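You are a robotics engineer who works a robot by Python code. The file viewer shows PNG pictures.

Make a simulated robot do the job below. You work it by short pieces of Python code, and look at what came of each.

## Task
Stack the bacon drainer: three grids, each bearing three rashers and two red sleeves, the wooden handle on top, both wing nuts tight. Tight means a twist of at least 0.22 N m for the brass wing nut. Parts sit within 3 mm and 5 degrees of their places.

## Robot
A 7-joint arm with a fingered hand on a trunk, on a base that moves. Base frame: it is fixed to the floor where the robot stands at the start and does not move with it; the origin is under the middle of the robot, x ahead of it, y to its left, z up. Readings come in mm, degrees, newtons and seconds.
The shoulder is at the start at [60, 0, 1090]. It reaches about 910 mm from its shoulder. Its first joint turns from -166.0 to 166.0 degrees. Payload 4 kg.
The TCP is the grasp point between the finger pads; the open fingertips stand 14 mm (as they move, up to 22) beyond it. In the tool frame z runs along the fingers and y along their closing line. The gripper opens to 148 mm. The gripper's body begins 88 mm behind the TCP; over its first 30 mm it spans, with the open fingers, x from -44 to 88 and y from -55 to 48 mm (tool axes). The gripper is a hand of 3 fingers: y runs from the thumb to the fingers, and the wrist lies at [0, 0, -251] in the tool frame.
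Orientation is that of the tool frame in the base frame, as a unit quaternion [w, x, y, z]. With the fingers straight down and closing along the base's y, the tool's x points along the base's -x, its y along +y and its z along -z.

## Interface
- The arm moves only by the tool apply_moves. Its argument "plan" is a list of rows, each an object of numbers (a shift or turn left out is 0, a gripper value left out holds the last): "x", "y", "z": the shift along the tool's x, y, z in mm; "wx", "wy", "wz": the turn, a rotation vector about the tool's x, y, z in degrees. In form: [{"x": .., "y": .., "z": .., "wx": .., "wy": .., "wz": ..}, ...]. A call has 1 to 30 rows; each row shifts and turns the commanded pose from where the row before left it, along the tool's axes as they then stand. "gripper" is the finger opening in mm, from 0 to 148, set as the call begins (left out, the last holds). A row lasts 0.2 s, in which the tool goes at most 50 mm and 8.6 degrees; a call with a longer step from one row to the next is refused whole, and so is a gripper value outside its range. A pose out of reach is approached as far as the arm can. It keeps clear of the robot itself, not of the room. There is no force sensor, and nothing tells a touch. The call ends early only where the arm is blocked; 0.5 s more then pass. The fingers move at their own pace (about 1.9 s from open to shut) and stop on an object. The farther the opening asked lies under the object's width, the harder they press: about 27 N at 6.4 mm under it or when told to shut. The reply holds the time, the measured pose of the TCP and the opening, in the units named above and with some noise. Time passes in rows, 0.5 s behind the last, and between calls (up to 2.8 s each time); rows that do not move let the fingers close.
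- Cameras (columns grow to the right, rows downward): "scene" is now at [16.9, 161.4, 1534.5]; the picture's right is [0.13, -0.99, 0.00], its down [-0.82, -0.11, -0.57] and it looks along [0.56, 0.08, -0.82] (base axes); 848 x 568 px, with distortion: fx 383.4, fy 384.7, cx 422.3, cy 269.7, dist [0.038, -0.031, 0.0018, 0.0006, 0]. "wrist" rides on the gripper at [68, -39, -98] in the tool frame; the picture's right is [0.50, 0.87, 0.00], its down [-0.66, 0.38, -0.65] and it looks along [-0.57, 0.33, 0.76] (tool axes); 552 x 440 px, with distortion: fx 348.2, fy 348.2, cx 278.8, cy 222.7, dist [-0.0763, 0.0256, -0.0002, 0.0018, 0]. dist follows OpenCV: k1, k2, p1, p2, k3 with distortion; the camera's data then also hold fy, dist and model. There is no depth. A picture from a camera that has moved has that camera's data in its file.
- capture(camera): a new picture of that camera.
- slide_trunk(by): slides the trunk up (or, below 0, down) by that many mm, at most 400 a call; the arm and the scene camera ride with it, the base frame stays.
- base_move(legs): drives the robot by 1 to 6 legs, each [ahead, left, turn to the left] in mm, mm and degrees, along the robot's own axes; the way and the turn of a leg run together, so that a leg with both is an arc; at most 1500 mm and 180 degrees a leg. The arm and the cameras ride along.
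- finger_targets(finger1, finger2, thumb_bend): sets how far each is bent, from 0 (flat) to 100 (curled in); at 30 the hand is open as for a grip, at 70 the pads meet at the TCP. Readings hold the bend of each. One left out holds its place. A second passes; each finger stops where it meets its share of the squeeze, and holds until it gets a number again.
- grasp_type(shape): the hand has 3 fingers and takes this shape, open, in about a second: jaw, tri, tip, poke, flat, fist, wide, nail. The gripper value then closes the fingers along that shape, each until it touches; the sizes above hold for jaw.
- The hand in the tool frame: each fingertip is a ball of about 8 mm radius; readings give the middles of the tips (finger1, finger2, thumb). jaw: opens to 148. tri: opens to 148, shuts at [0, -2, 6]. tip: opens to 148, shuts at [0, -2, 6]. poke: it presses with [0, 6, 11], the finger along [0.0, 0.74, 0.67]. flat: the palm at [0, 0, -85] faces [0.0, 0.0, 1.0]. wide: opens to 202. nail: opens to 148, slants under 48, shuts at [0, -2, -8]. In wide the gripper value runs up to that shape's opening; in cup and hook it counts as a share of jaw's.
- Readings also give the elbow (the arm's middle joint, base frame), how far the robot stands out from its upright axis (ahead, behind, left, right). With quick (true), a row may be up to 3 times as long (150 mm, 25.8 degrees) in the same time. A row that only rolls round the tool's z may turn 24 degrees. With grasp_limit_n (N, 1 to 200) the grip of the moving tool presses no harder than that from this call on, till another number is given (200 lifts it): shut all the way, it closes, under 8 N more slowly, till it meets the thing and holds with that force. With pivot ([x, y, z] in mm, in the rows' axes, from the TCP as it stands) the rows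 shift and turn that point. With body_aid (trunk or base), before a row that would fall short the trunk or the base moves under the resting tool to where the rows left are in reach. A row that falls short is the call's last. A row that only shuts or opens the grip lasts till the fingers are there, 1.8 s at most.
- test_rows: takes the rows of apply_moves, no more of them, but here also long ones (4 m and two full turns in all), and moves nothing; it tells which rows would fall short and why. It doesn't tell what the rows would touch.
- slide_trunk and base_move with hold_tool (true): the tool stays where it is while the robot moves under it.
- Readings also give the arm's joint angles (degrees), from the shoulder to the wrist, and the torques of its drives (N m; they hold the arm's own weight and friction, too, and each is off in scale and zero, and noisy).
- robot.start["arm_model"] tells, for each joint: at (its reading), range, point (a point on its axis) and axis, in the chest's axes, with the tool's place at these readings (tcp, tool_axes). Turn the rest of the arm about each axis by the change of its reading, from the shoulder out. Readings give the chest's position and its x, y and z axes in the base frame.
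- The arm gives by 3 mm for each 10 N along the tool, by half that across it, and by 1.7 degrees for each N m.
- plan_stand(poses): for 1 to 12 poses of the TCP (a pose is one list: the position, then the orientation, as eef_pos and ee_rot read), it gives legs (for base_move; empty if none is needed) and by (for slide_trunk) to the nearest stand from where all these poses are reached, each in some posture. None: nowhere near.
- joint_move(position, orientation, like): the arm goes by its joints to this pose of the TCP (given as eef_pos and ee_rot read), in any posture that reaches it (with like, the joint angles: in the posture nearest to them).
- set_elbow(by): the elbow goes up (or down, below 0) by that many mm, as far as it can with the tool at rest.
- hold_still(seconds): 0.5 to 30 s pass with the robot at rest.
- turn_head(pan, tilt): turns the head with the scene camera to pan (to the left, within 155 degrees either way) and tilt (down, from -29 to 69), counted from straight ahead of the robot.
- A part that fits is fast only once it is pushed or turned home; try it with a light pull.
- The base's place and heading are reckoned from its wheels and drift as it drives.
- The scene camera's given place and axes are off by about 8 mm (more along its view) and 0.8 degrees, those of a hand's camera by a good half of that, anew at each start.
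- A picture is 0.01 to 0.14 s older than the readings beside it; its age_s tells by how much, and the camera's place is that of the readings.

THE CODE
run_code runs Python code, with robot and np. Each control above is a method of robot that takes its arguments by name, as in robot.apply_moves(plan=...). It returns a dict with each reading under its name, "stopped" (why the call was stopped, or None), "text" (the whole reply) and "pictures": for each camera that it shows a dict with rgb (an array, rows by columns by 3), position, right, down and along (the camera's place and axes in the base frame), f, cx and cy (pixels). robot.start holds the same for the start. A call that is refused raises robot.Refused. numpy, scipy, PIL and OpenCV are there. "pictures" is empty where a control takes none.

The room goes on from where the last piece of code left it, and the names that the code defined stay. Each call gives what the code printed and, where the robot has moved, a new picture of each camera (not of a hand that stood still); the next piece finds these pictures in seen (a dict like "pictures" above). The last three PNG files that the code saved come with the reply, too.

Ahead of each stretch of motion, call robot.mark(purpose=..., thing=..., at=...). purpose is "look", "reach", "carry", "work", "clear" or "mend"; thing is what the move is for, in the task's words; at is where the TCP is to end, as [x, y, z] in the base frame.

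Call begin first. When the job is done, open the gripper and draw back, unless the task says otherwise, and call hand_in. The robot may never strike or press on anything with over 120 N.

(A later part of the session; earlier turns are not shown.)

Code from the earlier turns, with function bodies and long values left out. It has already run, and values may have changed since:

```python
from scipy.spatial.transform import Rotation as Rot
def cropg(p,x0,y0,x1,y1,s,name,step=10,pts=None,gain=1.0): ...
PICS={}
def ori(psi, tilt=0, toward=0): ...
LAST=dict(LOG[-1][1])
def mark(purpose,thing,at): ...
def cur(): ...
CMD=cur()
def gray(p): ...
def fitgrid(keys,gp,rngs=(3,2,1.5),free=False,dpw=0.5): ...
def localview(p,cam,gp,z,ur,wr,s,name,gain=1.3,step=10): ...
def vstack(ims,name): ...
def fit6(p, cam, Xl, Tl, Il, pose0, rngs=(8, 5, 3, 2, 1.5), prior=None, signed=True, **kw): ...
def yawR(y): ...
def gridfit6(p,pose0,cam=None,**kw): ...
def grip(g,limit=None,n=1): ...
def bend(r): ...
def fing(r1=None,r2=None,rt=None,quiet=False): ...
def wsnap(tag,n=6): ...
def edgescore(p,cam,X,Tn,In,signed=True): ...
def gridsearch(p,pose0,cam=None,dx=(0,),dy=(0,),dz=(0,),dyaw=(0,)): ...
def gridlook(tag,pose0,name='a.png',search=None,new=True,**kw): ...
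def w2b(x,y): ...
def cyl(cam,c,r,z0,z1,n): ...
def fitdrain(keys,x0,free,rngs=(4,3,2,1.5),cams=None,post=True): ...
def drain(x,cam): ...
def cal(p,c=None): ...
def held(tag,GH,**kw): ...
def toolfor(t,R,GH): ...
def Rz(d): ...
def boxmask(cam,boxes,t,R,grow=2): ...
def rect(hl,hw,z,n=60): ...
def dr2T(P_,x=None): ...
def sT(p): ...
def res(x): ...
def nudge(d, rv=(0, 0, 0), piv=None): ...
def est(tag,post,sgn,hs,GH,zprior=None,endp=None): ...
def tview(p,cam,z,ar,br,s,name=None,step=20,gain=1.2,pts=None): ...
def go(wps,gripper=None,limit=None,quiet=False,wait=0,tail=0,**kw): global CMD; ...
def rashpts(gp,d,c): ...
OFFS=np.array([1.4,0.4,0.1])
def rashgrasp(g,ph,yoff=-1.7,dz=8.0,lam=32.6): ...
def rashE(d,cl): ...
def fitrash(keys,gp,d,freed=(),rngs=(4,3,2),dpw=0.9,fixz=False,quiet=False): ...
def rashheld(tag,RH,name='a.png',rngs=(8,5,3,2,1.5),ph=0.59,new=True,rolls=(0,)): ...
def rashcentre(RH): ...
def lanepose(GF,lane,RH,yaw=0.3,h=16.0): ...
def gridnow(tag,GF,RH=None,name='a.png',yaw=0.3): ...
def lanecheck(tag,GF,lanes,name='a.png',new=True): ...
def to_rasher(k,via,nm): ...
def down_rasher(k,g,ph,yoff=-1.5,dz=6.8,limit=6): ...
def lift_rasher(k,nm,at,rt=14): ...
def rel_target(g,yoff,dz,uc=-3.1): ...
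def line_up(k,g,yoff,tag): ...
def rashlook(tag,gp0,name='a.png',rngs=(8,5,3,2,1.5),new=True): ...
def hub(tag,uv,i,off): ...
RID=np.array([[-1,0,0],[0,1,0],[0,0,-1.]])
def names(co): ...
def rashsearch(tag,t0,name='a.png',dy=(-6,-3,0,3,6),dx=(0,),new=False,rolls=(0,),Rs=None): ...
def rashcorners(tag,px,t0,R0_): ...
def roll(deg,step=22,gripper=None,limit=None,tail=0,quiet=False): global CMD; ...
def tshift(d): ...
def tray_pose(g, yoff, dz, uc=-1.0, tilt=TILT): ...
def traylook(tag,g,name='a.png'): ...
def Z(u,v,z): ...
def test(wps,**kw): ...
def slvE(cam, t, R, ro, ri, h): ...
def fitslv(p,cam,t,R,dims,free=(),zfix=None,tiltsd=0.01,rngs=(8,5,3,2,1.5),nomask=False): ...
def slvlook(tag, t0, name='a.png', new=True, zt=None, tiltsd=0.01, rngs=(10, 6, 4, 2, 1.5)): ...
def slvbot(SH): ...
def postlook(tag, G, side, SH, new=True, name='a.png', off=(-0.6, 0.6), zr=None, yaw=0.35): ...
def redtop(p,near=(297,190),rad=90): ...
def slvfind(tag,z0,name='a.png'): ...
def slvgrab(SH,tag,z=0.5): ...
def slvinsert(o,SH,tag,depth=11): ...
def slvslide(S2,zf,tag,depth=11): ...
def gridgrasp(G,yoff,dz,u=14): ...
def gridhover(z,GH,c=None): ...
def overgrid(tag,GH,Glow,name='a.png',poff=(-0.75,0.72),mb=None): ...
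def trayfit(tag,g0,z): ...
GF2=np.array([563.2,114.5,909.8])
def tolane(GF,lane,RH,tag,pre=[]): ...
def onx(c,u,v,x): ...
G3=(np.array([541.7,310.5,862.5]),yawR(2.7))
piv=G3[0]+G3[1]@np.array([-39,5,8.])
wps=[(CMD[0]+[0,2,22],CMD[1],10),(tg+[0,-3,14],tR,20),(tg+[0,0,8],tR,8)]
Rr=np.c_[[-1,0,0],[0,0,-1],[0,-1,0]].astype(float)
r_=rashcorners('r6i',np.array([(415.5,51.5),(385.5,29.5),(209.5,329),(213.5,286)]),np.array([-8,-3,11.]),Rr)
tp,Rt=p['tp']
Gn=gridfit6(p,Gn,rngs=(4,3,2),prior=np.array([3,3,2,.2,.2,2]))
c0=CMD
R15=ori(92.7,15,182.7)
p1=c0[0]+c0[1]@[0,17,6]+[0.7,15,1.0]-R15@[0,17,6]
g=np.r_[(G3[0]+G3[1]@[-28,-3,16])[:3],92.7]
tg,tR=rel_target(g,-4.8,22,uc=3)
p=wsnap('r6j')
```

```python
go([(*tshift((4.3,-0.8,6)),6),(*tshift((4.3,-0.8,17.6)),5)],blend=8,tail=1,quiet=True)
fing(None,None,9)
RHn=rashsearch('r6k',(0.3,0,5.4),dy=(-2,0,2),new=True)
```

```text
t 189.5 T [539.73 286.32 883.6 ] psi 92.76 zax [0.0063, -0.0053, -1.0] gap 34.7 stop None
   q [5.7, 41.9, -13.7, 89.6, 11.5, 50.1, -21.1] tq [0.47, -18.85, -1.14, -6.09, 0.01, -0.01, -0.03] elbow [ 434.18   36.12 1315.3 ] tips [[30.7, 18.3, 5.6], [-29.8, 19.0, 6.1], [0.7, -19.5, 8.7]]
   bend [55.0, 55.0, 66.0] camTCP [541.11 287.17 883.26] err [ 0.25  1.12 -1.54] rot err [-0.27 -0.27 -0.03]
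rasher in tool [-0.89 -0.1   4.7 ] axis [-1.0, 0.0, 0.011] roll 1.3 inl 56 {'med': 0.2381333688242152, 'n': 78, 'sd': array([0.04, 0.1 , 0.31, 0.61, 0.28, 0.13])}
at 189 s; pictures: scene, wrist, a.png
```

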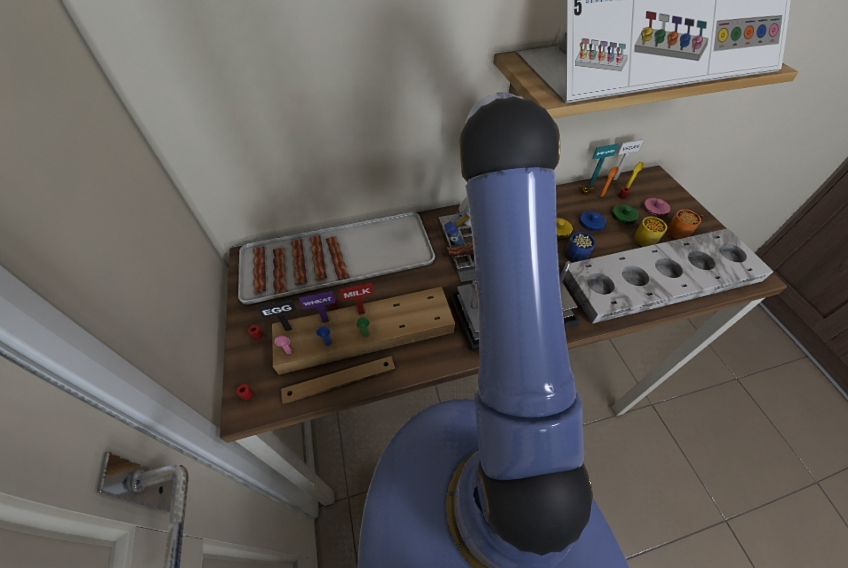

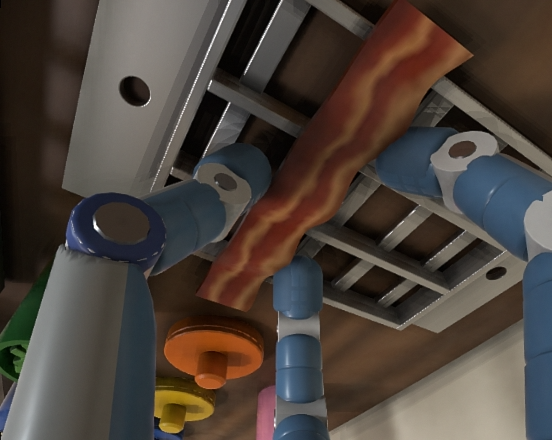

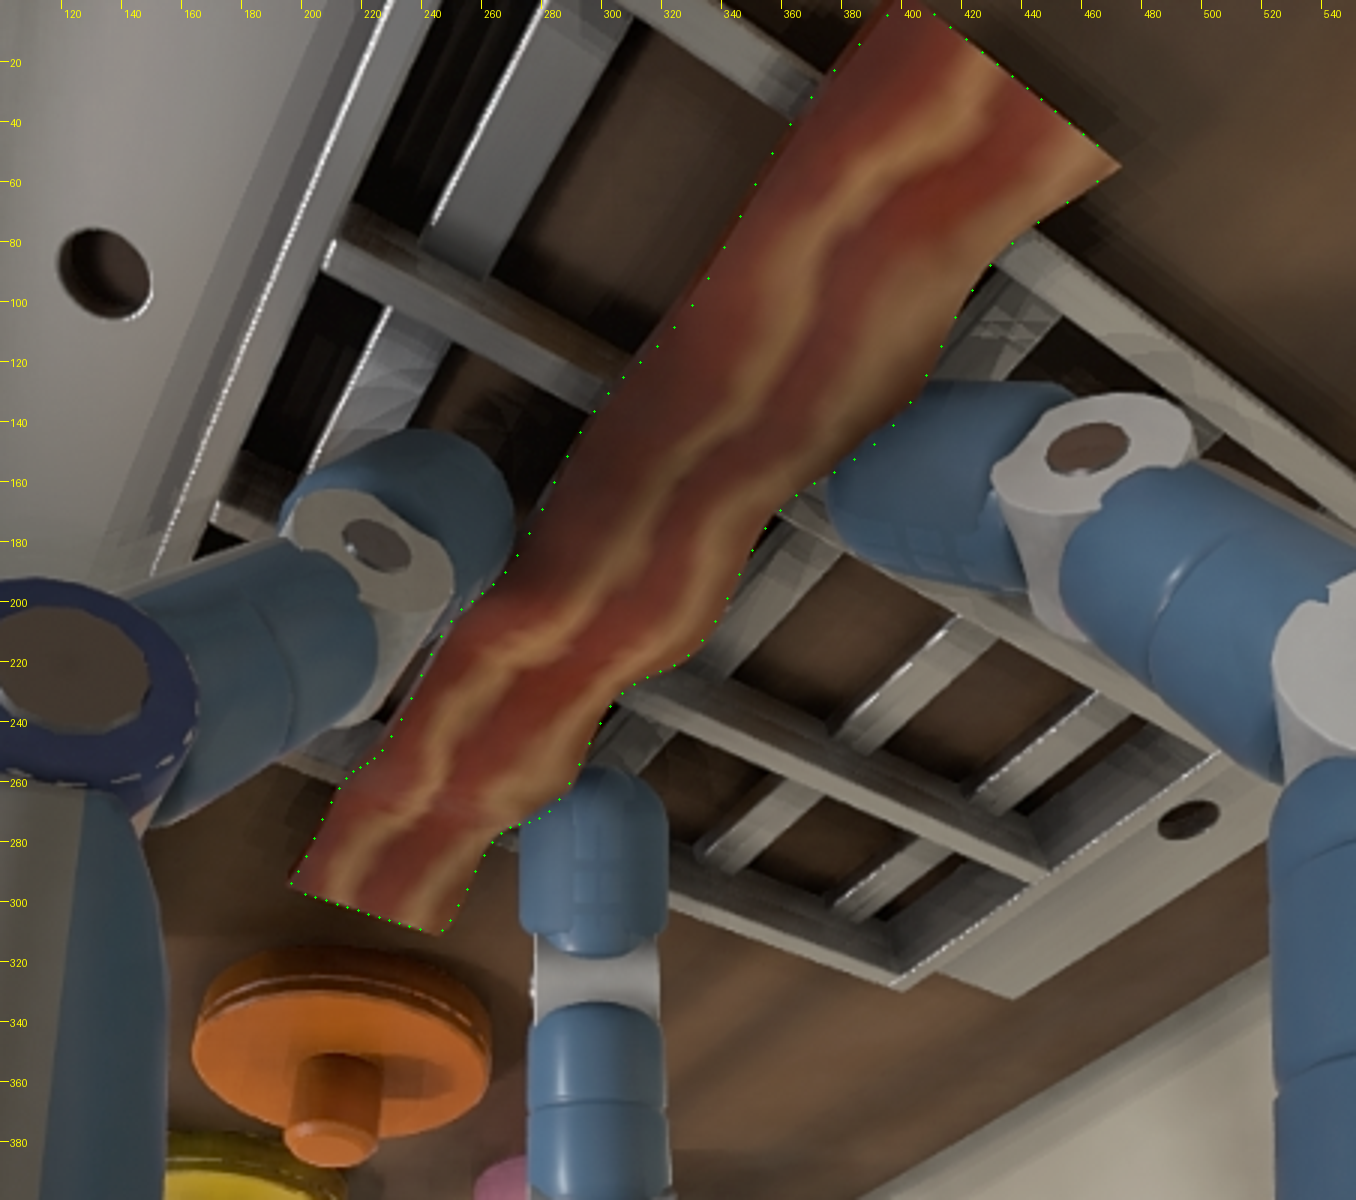

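```python
mark('carry','rasher',(561,147,935))
RH=(RHn[0]+[0,1,0],RHn[1])
RH,t,e=tolane(GF2,1,RH,'r6l',pre=[(CMD[0]+[0,0,14],CMD[1],9),(CMD[0]+[4,-18,55],CMD[1],25)]); print(e)
```

```text
t 191.9 T [560.7 148.3 945.7] psi 89.74 zax [0.0024, -0.0032, -1.0] gap 33.3 stop None
   q [9.4, 18.4, -16.0, 117.1, 6.6, 45.4, -30.0] tq [0.34, -12.31, -0.81, -5.91, -0.03, 0.0, -0.04] elbow [ 435.84  -77.43 1395.7 ] tips [[30.8, 23.0, 6.3], [-29.7, 23.4, 5.6], [0.2, -14.1, 7.5]]
   rows 11 camTCP [560.06 148.4  944.63] err [-0.68  1.1  -1.07] rot err [-0.18 -0.3   0.02]
rasher in tool [-0.88  0.03  4.58] axis [-1.0, -0.001, -0.001] roll 3.1 inl 22 {'med': 0.05128061295096295, 'n': 23, 'sd': array([0.37, 0.39, 3.19, 0.8 , 3.01, 0.37])}
grid (command frame) [563.66 116.2  910.54] yaw 0.37 {'med': 0.13614389313308842, 'n': 85, 'sd': array([0.07, 0.02, 0.1 , 0.14, 0.08, 0.03])}
  rasher in grid [-0.25 31.3  35.28] yaw -0.09
[-0.44 -2.69 10.07]
at 192 s; pictures: scene, wrist, a.png
```

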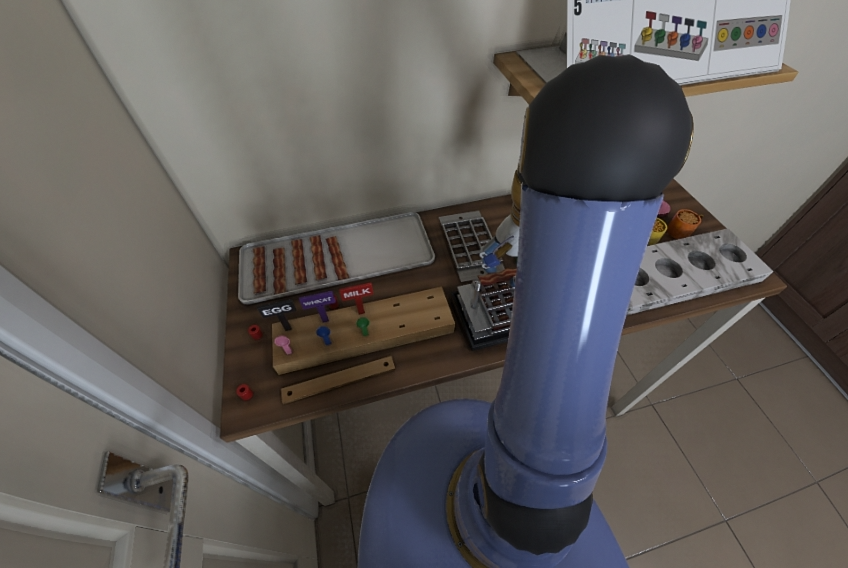

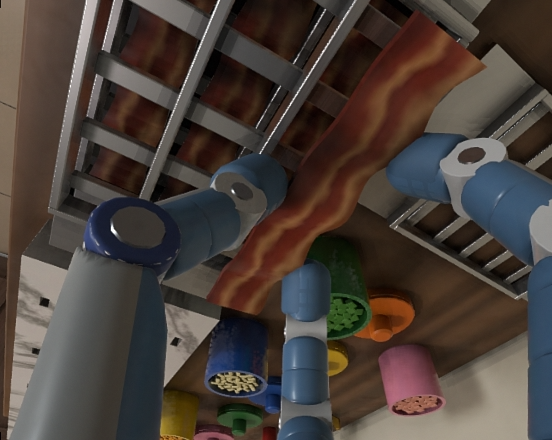

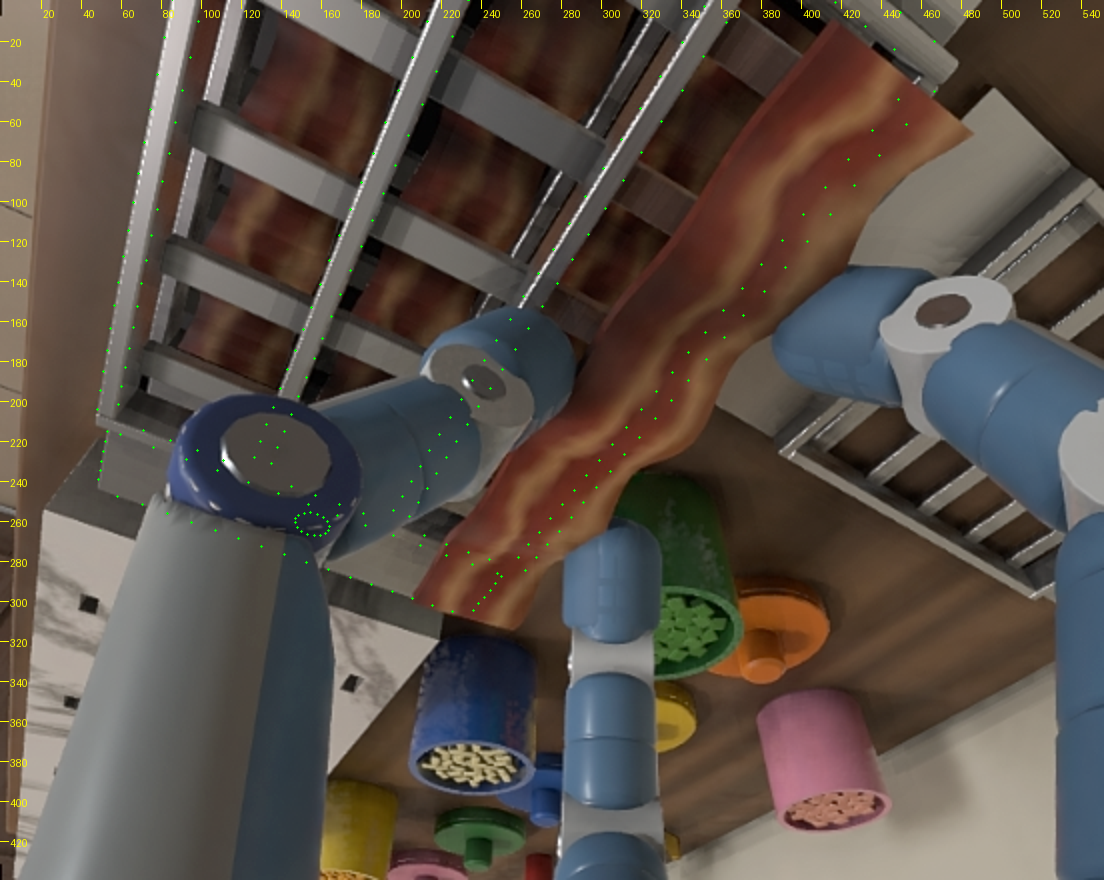

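```python
def laneerr(tag,GF,lane,RH,h=25.2,name='a.png',search=True):
    if search: RH=rashsearch(tag,RH[0],dy=(-3,0,3,6),Rs=RH[1],name='b.png')
    t,yw=gridnow(tag,GF,RH,name=name); tp,Rt=PICS[tag]['tp']; e=Rz(yw).T@(tp+Rt@rashcentre(RH)-t)-[0,34*lane,h]; print('error',e)
    return RH,t,e
RH,t,e=laneerr('r6l',GF2,1,RH,name=None)
```

```text
rasher in tool [-0.95  6.21  3.28] axis [-1.0, -0.003, 0.005] roll 9.8 inl 14 {'med': 0.037841233188449855, 'n': 14, 'sd': array([0.18, 0.43, 0.68, 3.67, 0.97, 0.55])}
grid (command frame) [563.66 116.2  910.54] yaw 0.37 {'med': 0.13614389313308842, 'n': 85, 'sd': array([0.07, 0.02, 0.1 , 0.14, 0.08, 0.03])}
  rasher in grid [-0.18 37.02 35.26] yaw -0.20
error [-0.37  3.03 10.05]
at 192 s; pictures: b.png
```

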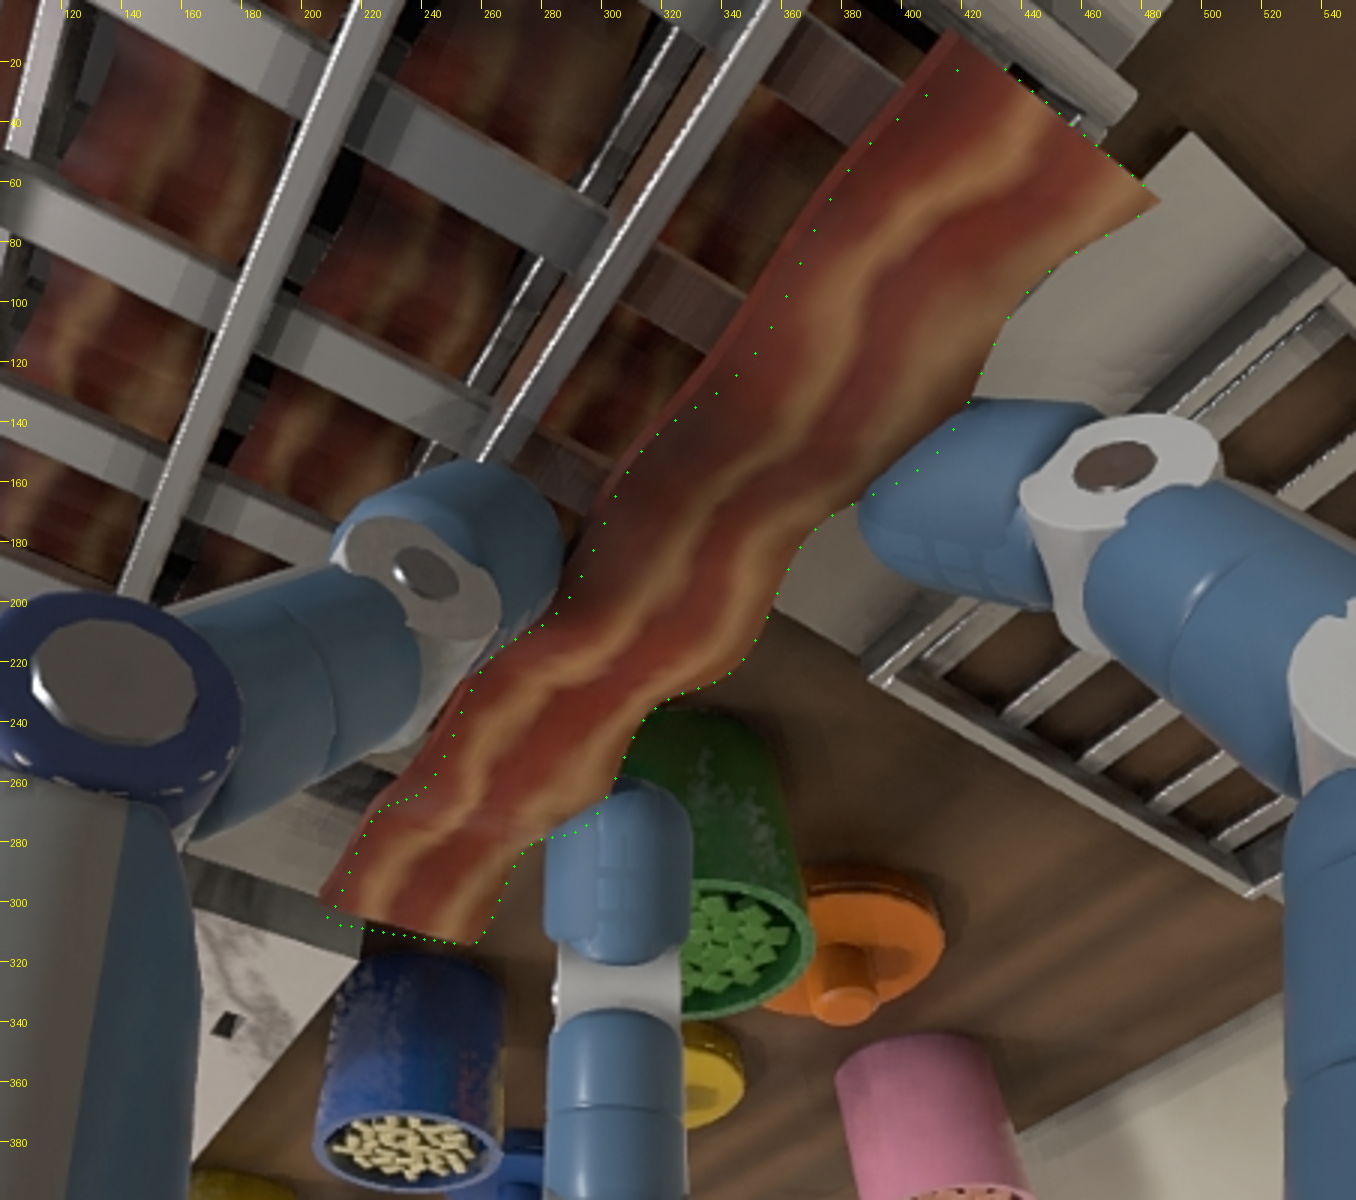

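```python
_gridnow=gridnow
def gridnow(tag,*a,**k):
    p=PICS[tag]; gray(p); fm=p['fm'].copy(); r=_gridnow(tag,*a,**k); p['fm']=fm; return r
p=PICS['r6l']; del p['g']; gray(p)
RH,t,e=laneerr('r6l',GF2,1,(np.array([-0.9,2,4.7]),RID),name=None)
```

```text
rasher in tool [-1.    4.57  3.56] axis [-1.0, 0.003, 0.02] roll 2.5 inl 54 {'med': 0.18538348935107254, 'n': 72, 'sd': array([0.04, 0.11, 0.26, 0.41, 0.24, 0.13])}
grid (command frame) [563.67 116.2  910.55] yaw 0.37 {'med': 0.13372281066857278, 'n': 87, 'sd': array([0.07, 0.02, 0.1 , 0.13, 0.08, 0.03])}
  rasher in grid [-0.13 35.89 35.26] yaw 0.13
error [-0.32  1.9  10.04]
at 192 s; pictures: b.png
```

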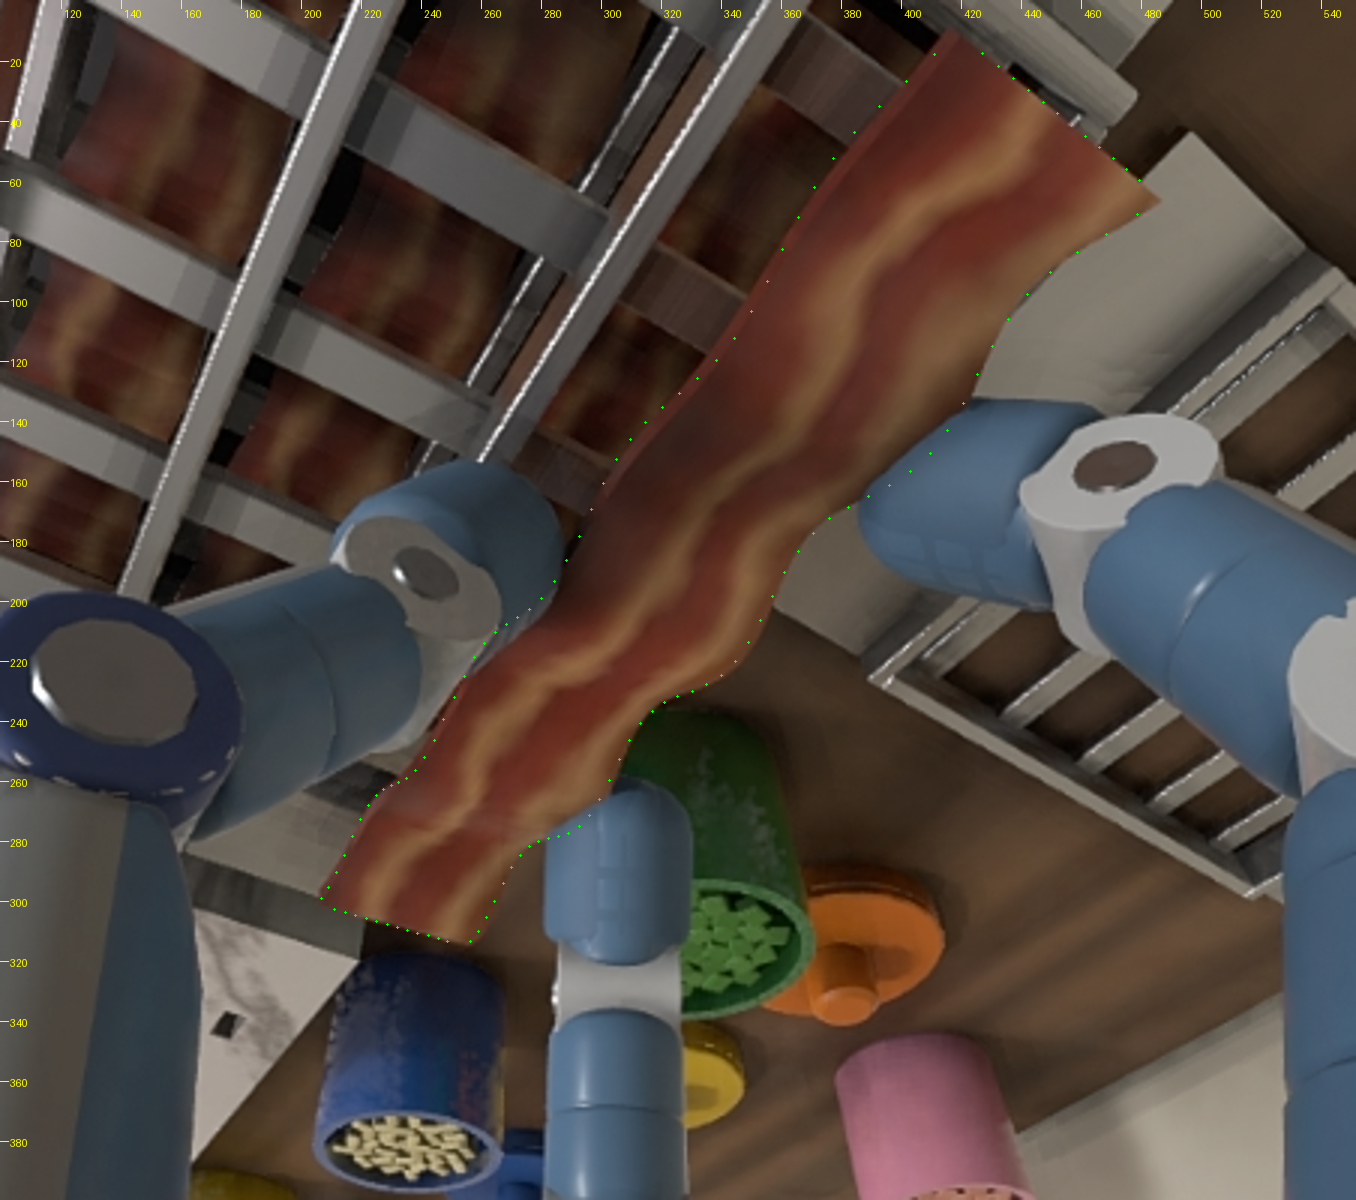

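```python
RH=(RH[0]+[0,0.5,0],RH[1])
go([(*nudge((0.3,-3.0,-10.0)),6)],blend=10,tail=1)
wsnap('r6m'); _,t,e=laneerr('r6m',GF2,1,RH,name=None,search=False)
if abs(e[0])<1.5 and abs(e[1])<1.3 and abs(e[2])<1.5:
    mark('clear','rasher',(556,160,965)); fing(53,53,15); lanecheck('r6n',t,(1,))
```

```text
t 192.7 T [561.83 145.37 933.3 ] psi 89.58 zax [0.0048, -0.0064, -1.0] gap 33.3 stop None
   q [10.0, 19.5, -15.8, 118.1, 7.1, 43.5, -30.9] tq [0.48, -12.78, -0.52, -5.25, -0.1, 0.04, 0.02] elbow [ 436.4   -68.23 1395.8 ] tips [[30.8, 23.0, 6.3], [-29.7, 23.4, 5.6], [0.2, -14.1, 7.5]]
   rows 4 camTCP [561.46 143.97 932.26] err [ 0.42 -0.32 -3.44] rot err [-0.26 -0.2   0.13]
grid (command frame) [562.33 116.24 912.49] yaw 0.38 {'med': 0.17656001005064612, 'n': 101, 'sd': array([0.07, 0.02, 0.07, 0.1 , 0.06, 0.03])}
  rasher in grid [ 1.33 32.3  24.71] yaw 0.28
error [ 1.29 -0.66 -1.91]
at 193 s; pictures: scene, wrist
```

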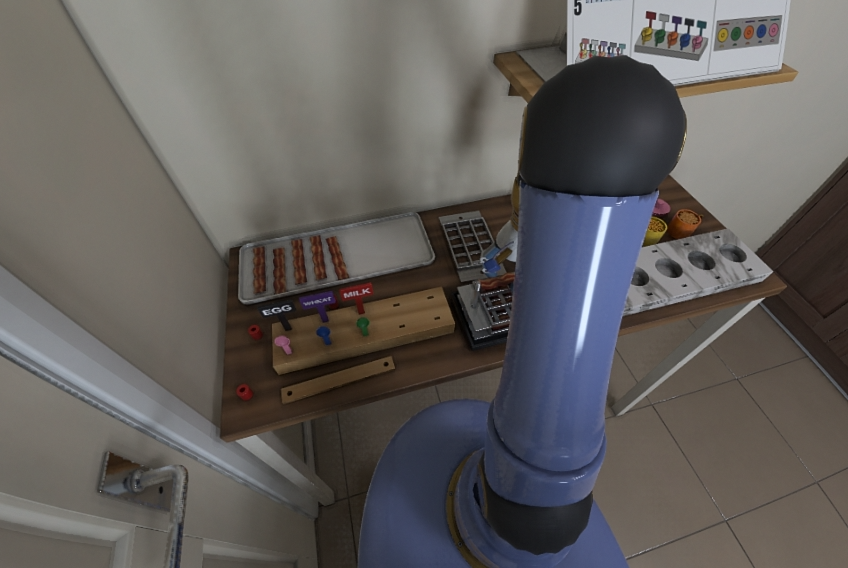

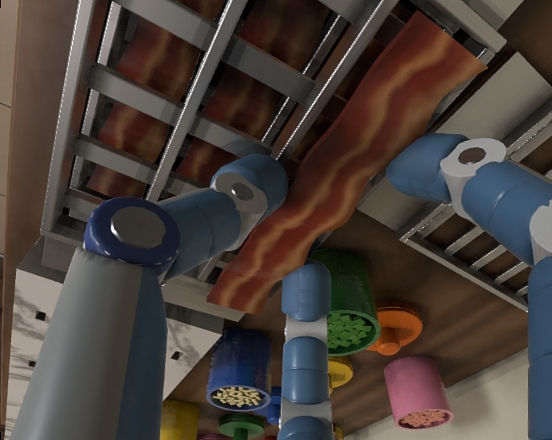

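```python
go([(*nudge((-0.8,0.4,2.6)),3)],blend=5,tail=1)
wsnap('r6n'); _,t,e=laneerr('r6n',GF2,1,RH,name='b.png',search=False)
if abs(e[0])<1.8 and abs(e[1])<1.5 and -1.2<e[2]<2:
    mark('clear','rasher',(556,160,965)); fing(53,53,15); lanecheck('r6o',t,(1,))
```

```text
t 193.4 T [560.16 146.06 938.4 ] psi 89.58 zax [0.0048, -0.0064, -1.0] gap 33.3 stop None
   q [9.8, 19.2, -15.8, 117.8, 6.9, 44.1, -30.4] tq [0.4, -12.94, -0.49, -5.91, -0.02, 0.01, -0.04] elbow [ 436.13  -73.88 1397.3 ] tips [[30.8, 23.0, 6.3], [-29.7, 23.4, 5.6], [0.2, -14.1, 7.5]]
   rows 3 camTCP [560.48 145.75 937.24] err [ 0.24  1.06 -1.06] rot err [-0.21 -0.32  0.03]
grid (command frame) [562.33 115.19 911.15] yaw 0.33 {'med': 0.15281809847843653, 'n': 90, 'sd': array([0.07, 0.02, 0.09, 0.1 , 0.07, 0.03])}
  rasher in grid [ 0.6  34.83 27.19] yaw 0.18
error [0.49 0.8  2.03]
at 193 s; pictures: scene, wrist, b.png
```

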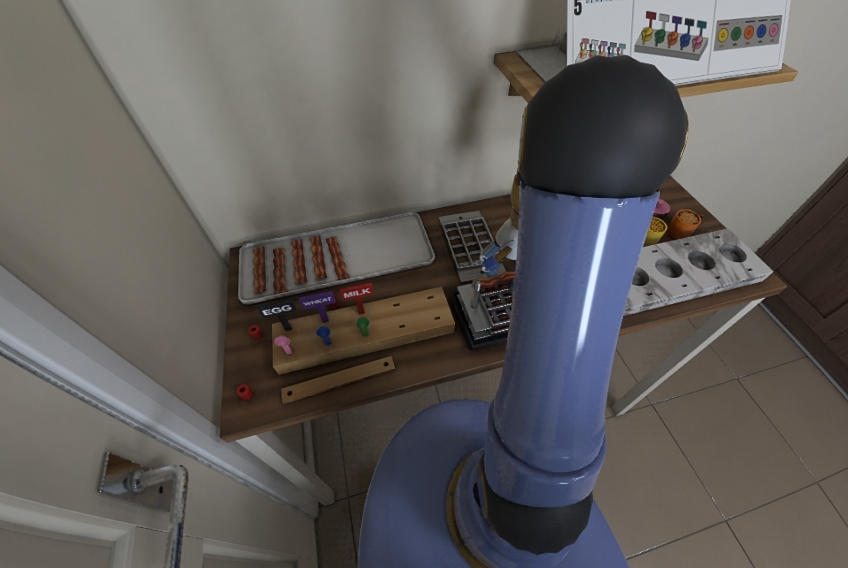

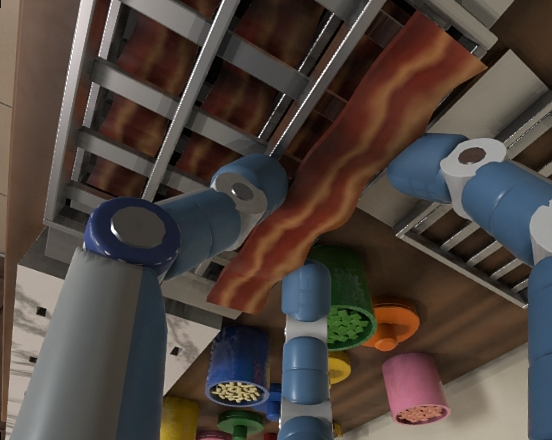

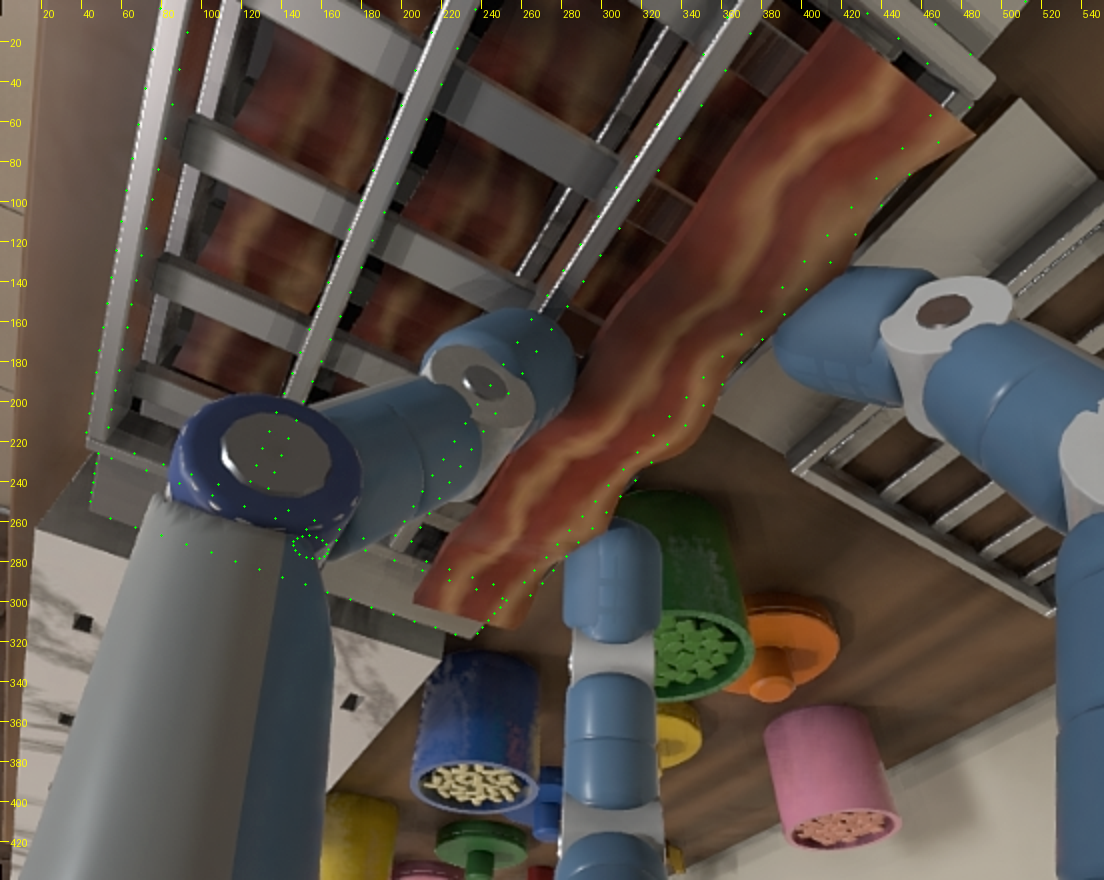

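```python
mark('clear','rasher',(556,160,965)); fing(53,53,16.5); lanecheck('r6o',t,(1,))
```

```text
t 194.4 T [560.13 145.96 938.3 ] psi 89.58 zax [0.0048, -0.0064, -1.0] gap 49.1 stop None
   q [9.8, 19.2, -15.8, 117.8, 6.9, 44.1, -30.5] tq [0.46, -12.65, -0.43, -5.73, 0.01, -0.01, -0.03] elbow [ 436.13  -73.88 1397.3 ] tips [[44.6, 27.0, 6.1], [-45.5, 26.1, 5.5], [0.4, -18.5, 6.3]]
   bend [46.0, 46.0, 64.0] camTCP [560.43 145.65 937.12] err [ 0.19  0.96 -1.18] rot err [-0.22 -0.32  0.05]
grid (command frame) [562.28 115.34 911.21] yaw 0.29 {'med': 0.1393682655596998, 'n': 162, 'sd': array([0.07, 0.02, 0.06, 0.08, 0.05, 0.03])}
lane 1 offset [0.45 1.4  0.  ] yaw 0.08 inl 48 | free z [0.45 0.95 0.73]
at 194 s; pictures: scene, wrist, a.png
```

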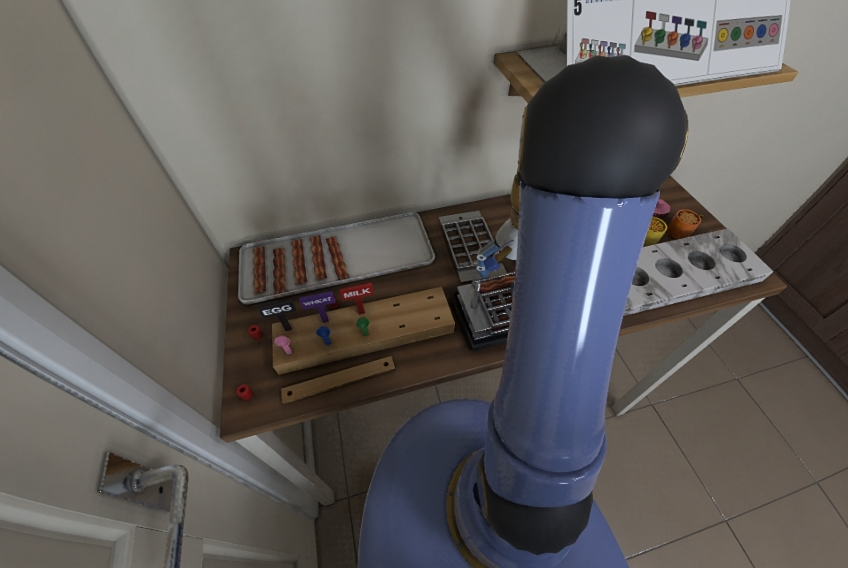

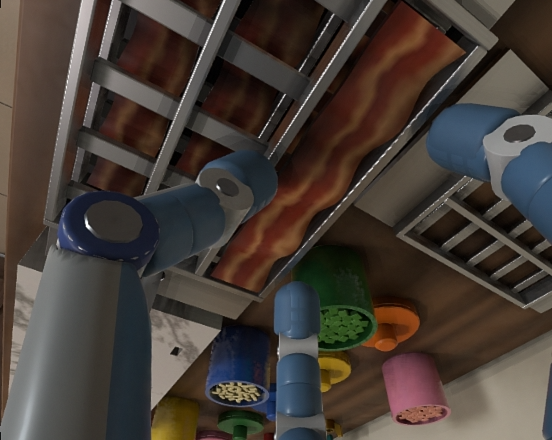

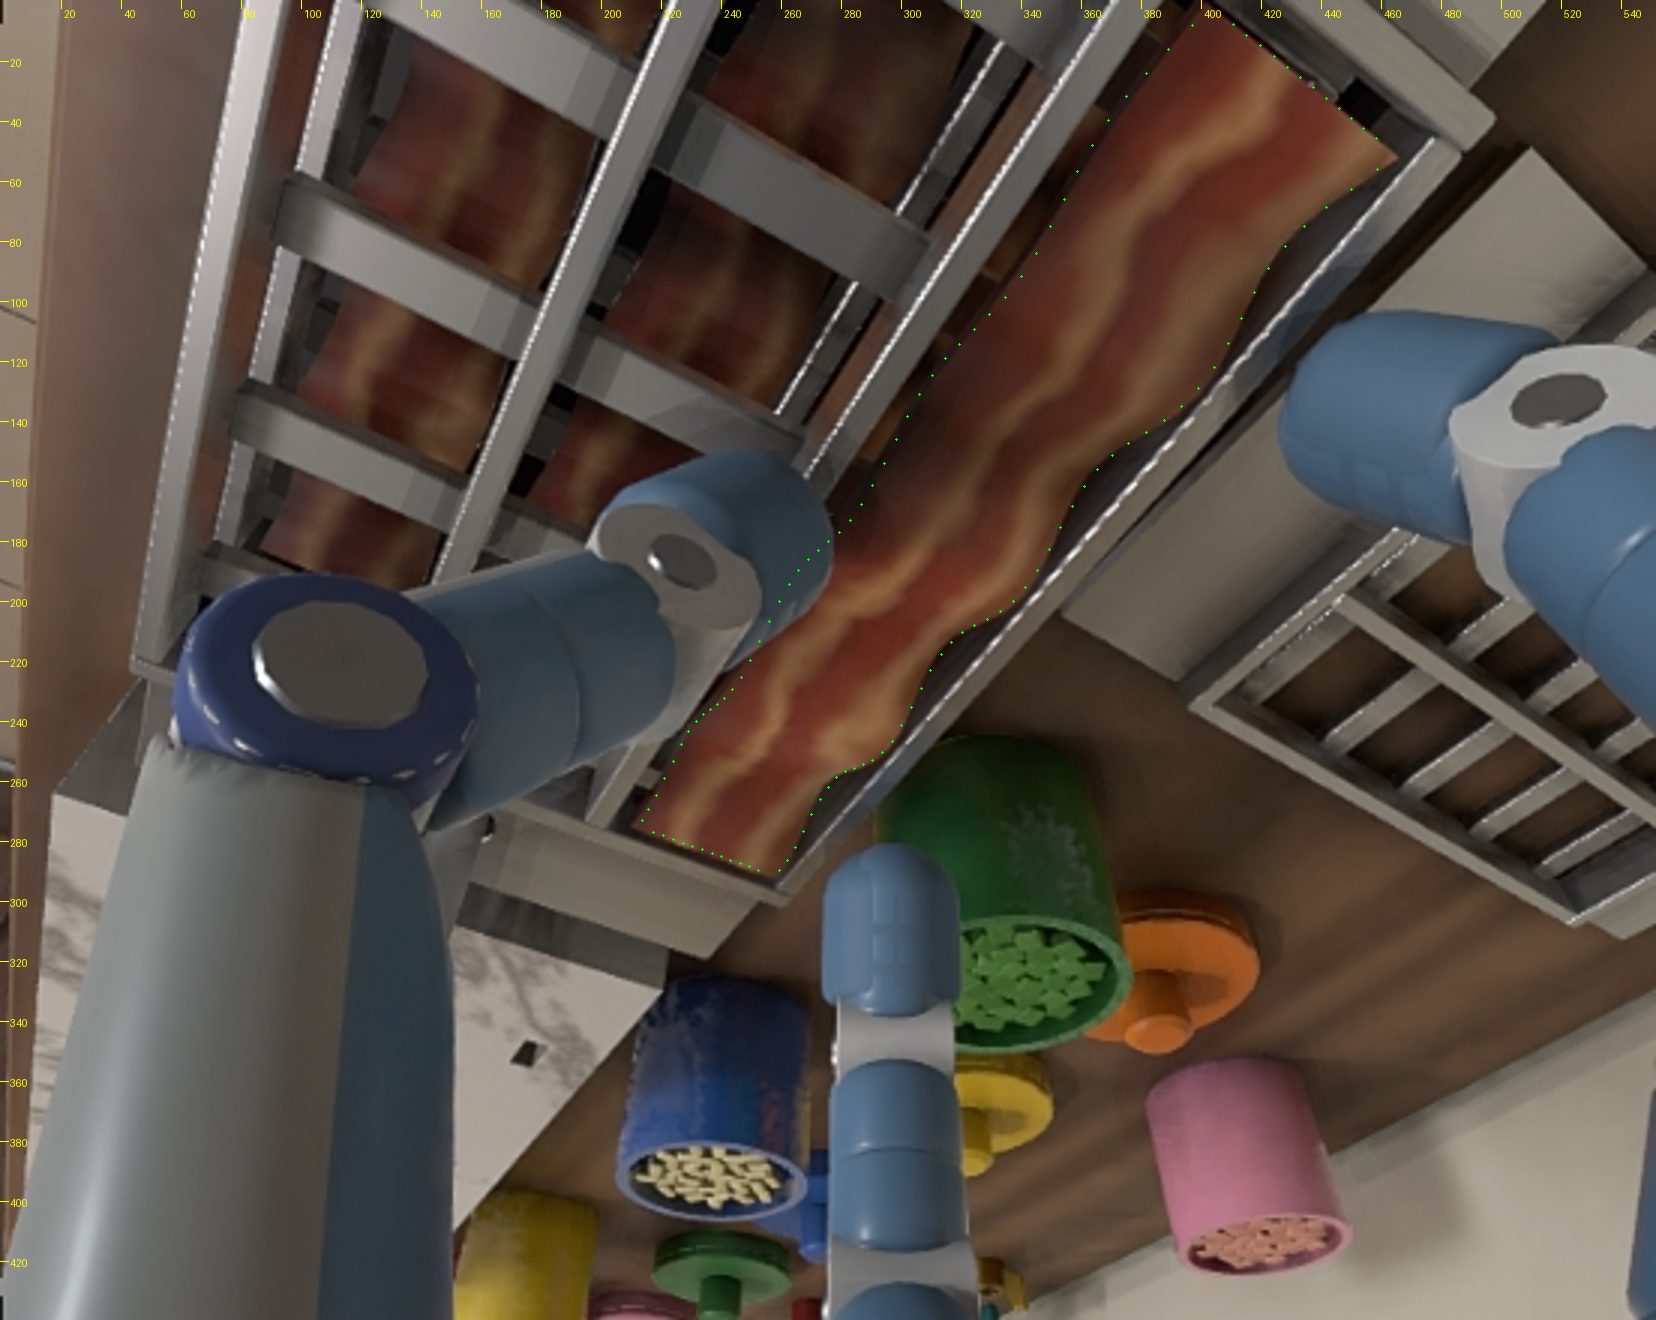

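```python
TILT=4.0
def torasher(g,tag,zvia,uc=-1.0):
    tg,tR=tray_pose(g,-3.3,9.6,uc=uc,tilt=TILT)
    mark('reach','rasher',tg); c0=CMD
    go([(c0[0]+[-2,4,16],c0[1],14)],blend=8,quiet=True)
    wps=[(np.array([520,max(215,c0[0][1]+70),zvia]),ori(65),35),(tg+[50,-8,50],ori(g[3]+6,3,-90),44),(tg+[2,0,22],tR,25),(tg+[0,0,13],tR,8)]
    go(wps,gripper=50,limit=9,quiet=True)
    fing(None,None,25)
    return traylook(tag,g)
g=torasher(np.array([230,342.7,870.6,-5.8]),'r5a',965)
```

```text
t 199.9 T [224.35 342.32 892.6 ] psi -5.56 zax [-0.0666, -0.004, -0.9978] gap 36.9 stop None
   q [-10.6, 50.4, 10.2, 71.1, -4.9, 58.2, -76.3] tq [0.46, -21.16, 1.92, -6.64, 0.05, -0.03, -0.03] elbow [ 345.58   66.73 1277.2 ] tips [[28.3, 16.8, 7.0], [-29.1, 17.3, 5.7], [-1.0, -27.4, 6.1]]
   bend [56.0, 56.0, 59.0] camTCP [225.04 341.81 891.33] err [-1.05  0.77 -1.97] rot err [ 0.1  -0.06 -0.27]
rasher [228.37 342.98 871.51  -5.85] inl 57 | in tool [-1.44 -2.55 21.77] | meas-cmd [-2.45  0.37 -2.07] [ 0.1  -0.06 -0.27]
at 200 s; pictures: scene, wrist, a.png
```

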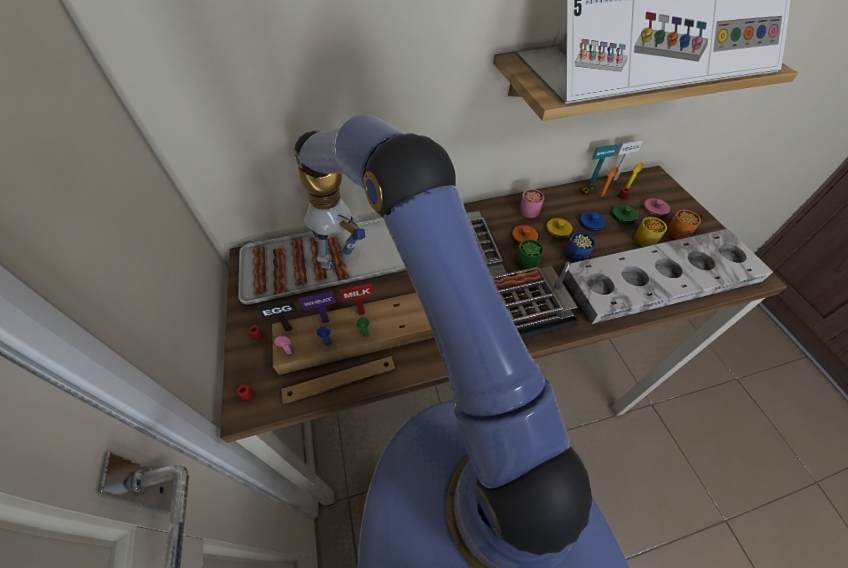

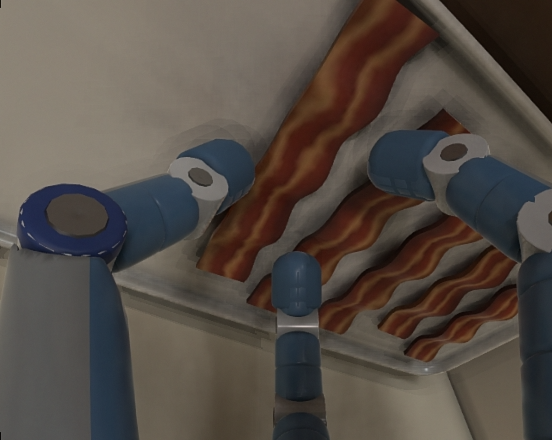

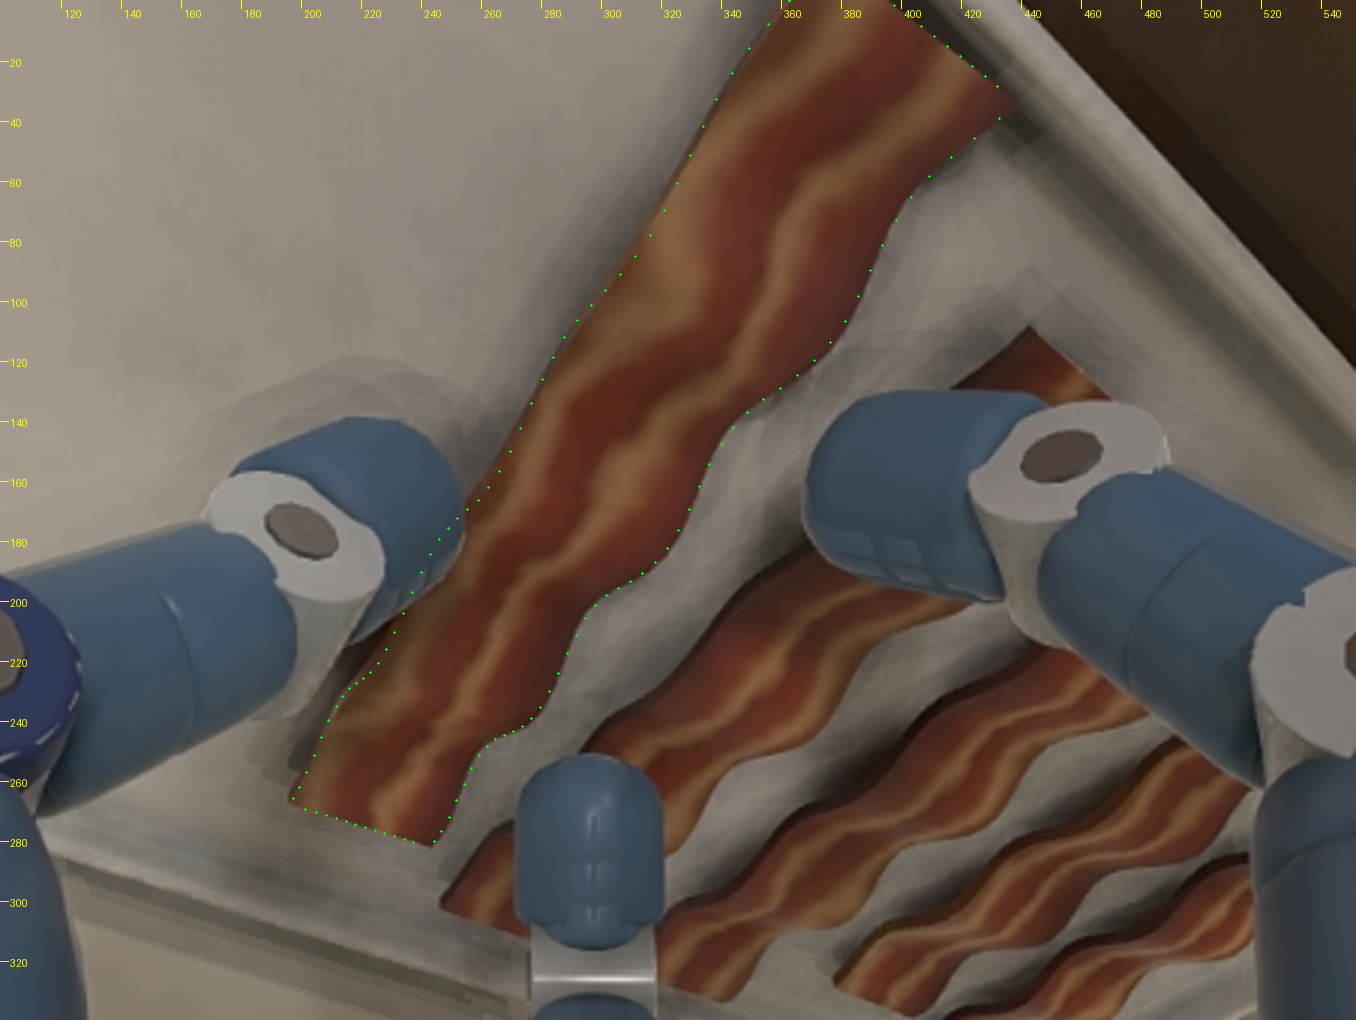

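```python
RT4=Rot.from_euler('x',4,degrees=True).as_matrix()@RID
def edges(RH):
    t_,R_=RH; e1=t_+R_@[t_[0]-28,12,0]; e2=t_+R_@[t_[0]+28,12,0]; e3=t_+R_@[t_[0],-12,0]; print('   finger-side edge',e1,e2,'thumb-side',e3); return max(e1[2],e2[2])
def downrasher(g,tag,zc=871.2,yoff=-3.3,uc=-1.0):
    g=np.r_[g[:2],0.5*(g[2]+zc),g[3]]
    tg,tR=tray_pose(g,yoff,9.6,uc=uc,tilt=TILT); print('move',tg-CMD[0])
    go([(tg+[0,0,8],tR,4),(tg,tR,4)],blend=8,tail=1)
    g2=traylook(tag+'b',g,name=None); tp,Rt=PICS[tag+'b']['tp']; return g2,Rt.T@(g2[:3]-tp)
def closerasher(tag,rel):
    fing(None,None,7.5)
    RH=rashsearch(tag+'c',(rel[0],3,11),dy=(-2,0,2),new=True,Rs=RT4); return RH,edges(RH)
g,rel=downrasher(g,'r5')
if rel[2]<10.5 and -5.5<rel[1]<-1: RHn,ze=closerasher('r5',rel)
```

```text
move [ -1.63   0.28 -12.25]
t 201.4 T [223.21 342.34 880.6 ] psi -5.56 zax [-0.0646, -0.0041, -0.9979] gap 36.6 stop None
   q [-10.8, 51.4, 10.1, 71.4, -5.1, 56.8, -76.1] tq [-0.17, -20.19, 1.81, -6.03, 0.09, -0.05, 0.01] elbow [ 343.77   67.67 1272.5 ] tips [[28.3, 16.8, 7.0], [-29.1, 17.3, 5.7], [0.1, -26.3, 5.5]]
   rows 5 camTCP [223.36 341.87 879.33] err [-1.11  0.56 -1.73] rot err [ 0.07 -0.26 -0.36]
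rasher [227.24 343.55 871.43  -5.8 ] inl 61 | in tool [-1.68 -2.24  9.6 ] | meas-cmd [-2.51  0.16 -1.83] [ 0.07 -0.26 -0.36]
t 202.3 T [225.17 341.57 880.9 ] psi -5.68 zax [-0.0624, -0.0024, -0.998] gap 33.4 stop None
   q [-10.7, 51.2, 10.1, 71.7, -5.2, 56.7, -76.1] tq [0.06, -19.31, 2.48, -5.25, 0.33, 0.06, -0.04] elbow [ 343.77   67.67 1272.5 ] tips [[28.0, 16.9, 5.8], [-29.1, 17.3, 5.7], [-0.6, -21.8, 7.5]]
   bend [56.0, 56.0, 64.0] camTCP [225.08 340.66 880.01] err [ 0.62 -0.66 -1.05] rot err [ 0.28 -0.32 -0.24]
rasher in tool [-1.63 -0.35  9.47] axis [-1.0, -0.002, 0.01] roll 9.1 inl 65 {'med': 0.14617436649769977, 'n': 73, 'sd': array([0.03, 0.1 , 0.3 , 0.53, 0.25, 0.11])}
   finger-side edge [28.   11.56 11.07] [-28.    11.45  11.65] thumb-side [  0.   -12.19   7.55]
at 202 s; pictures: scene, wrist, a.png
```

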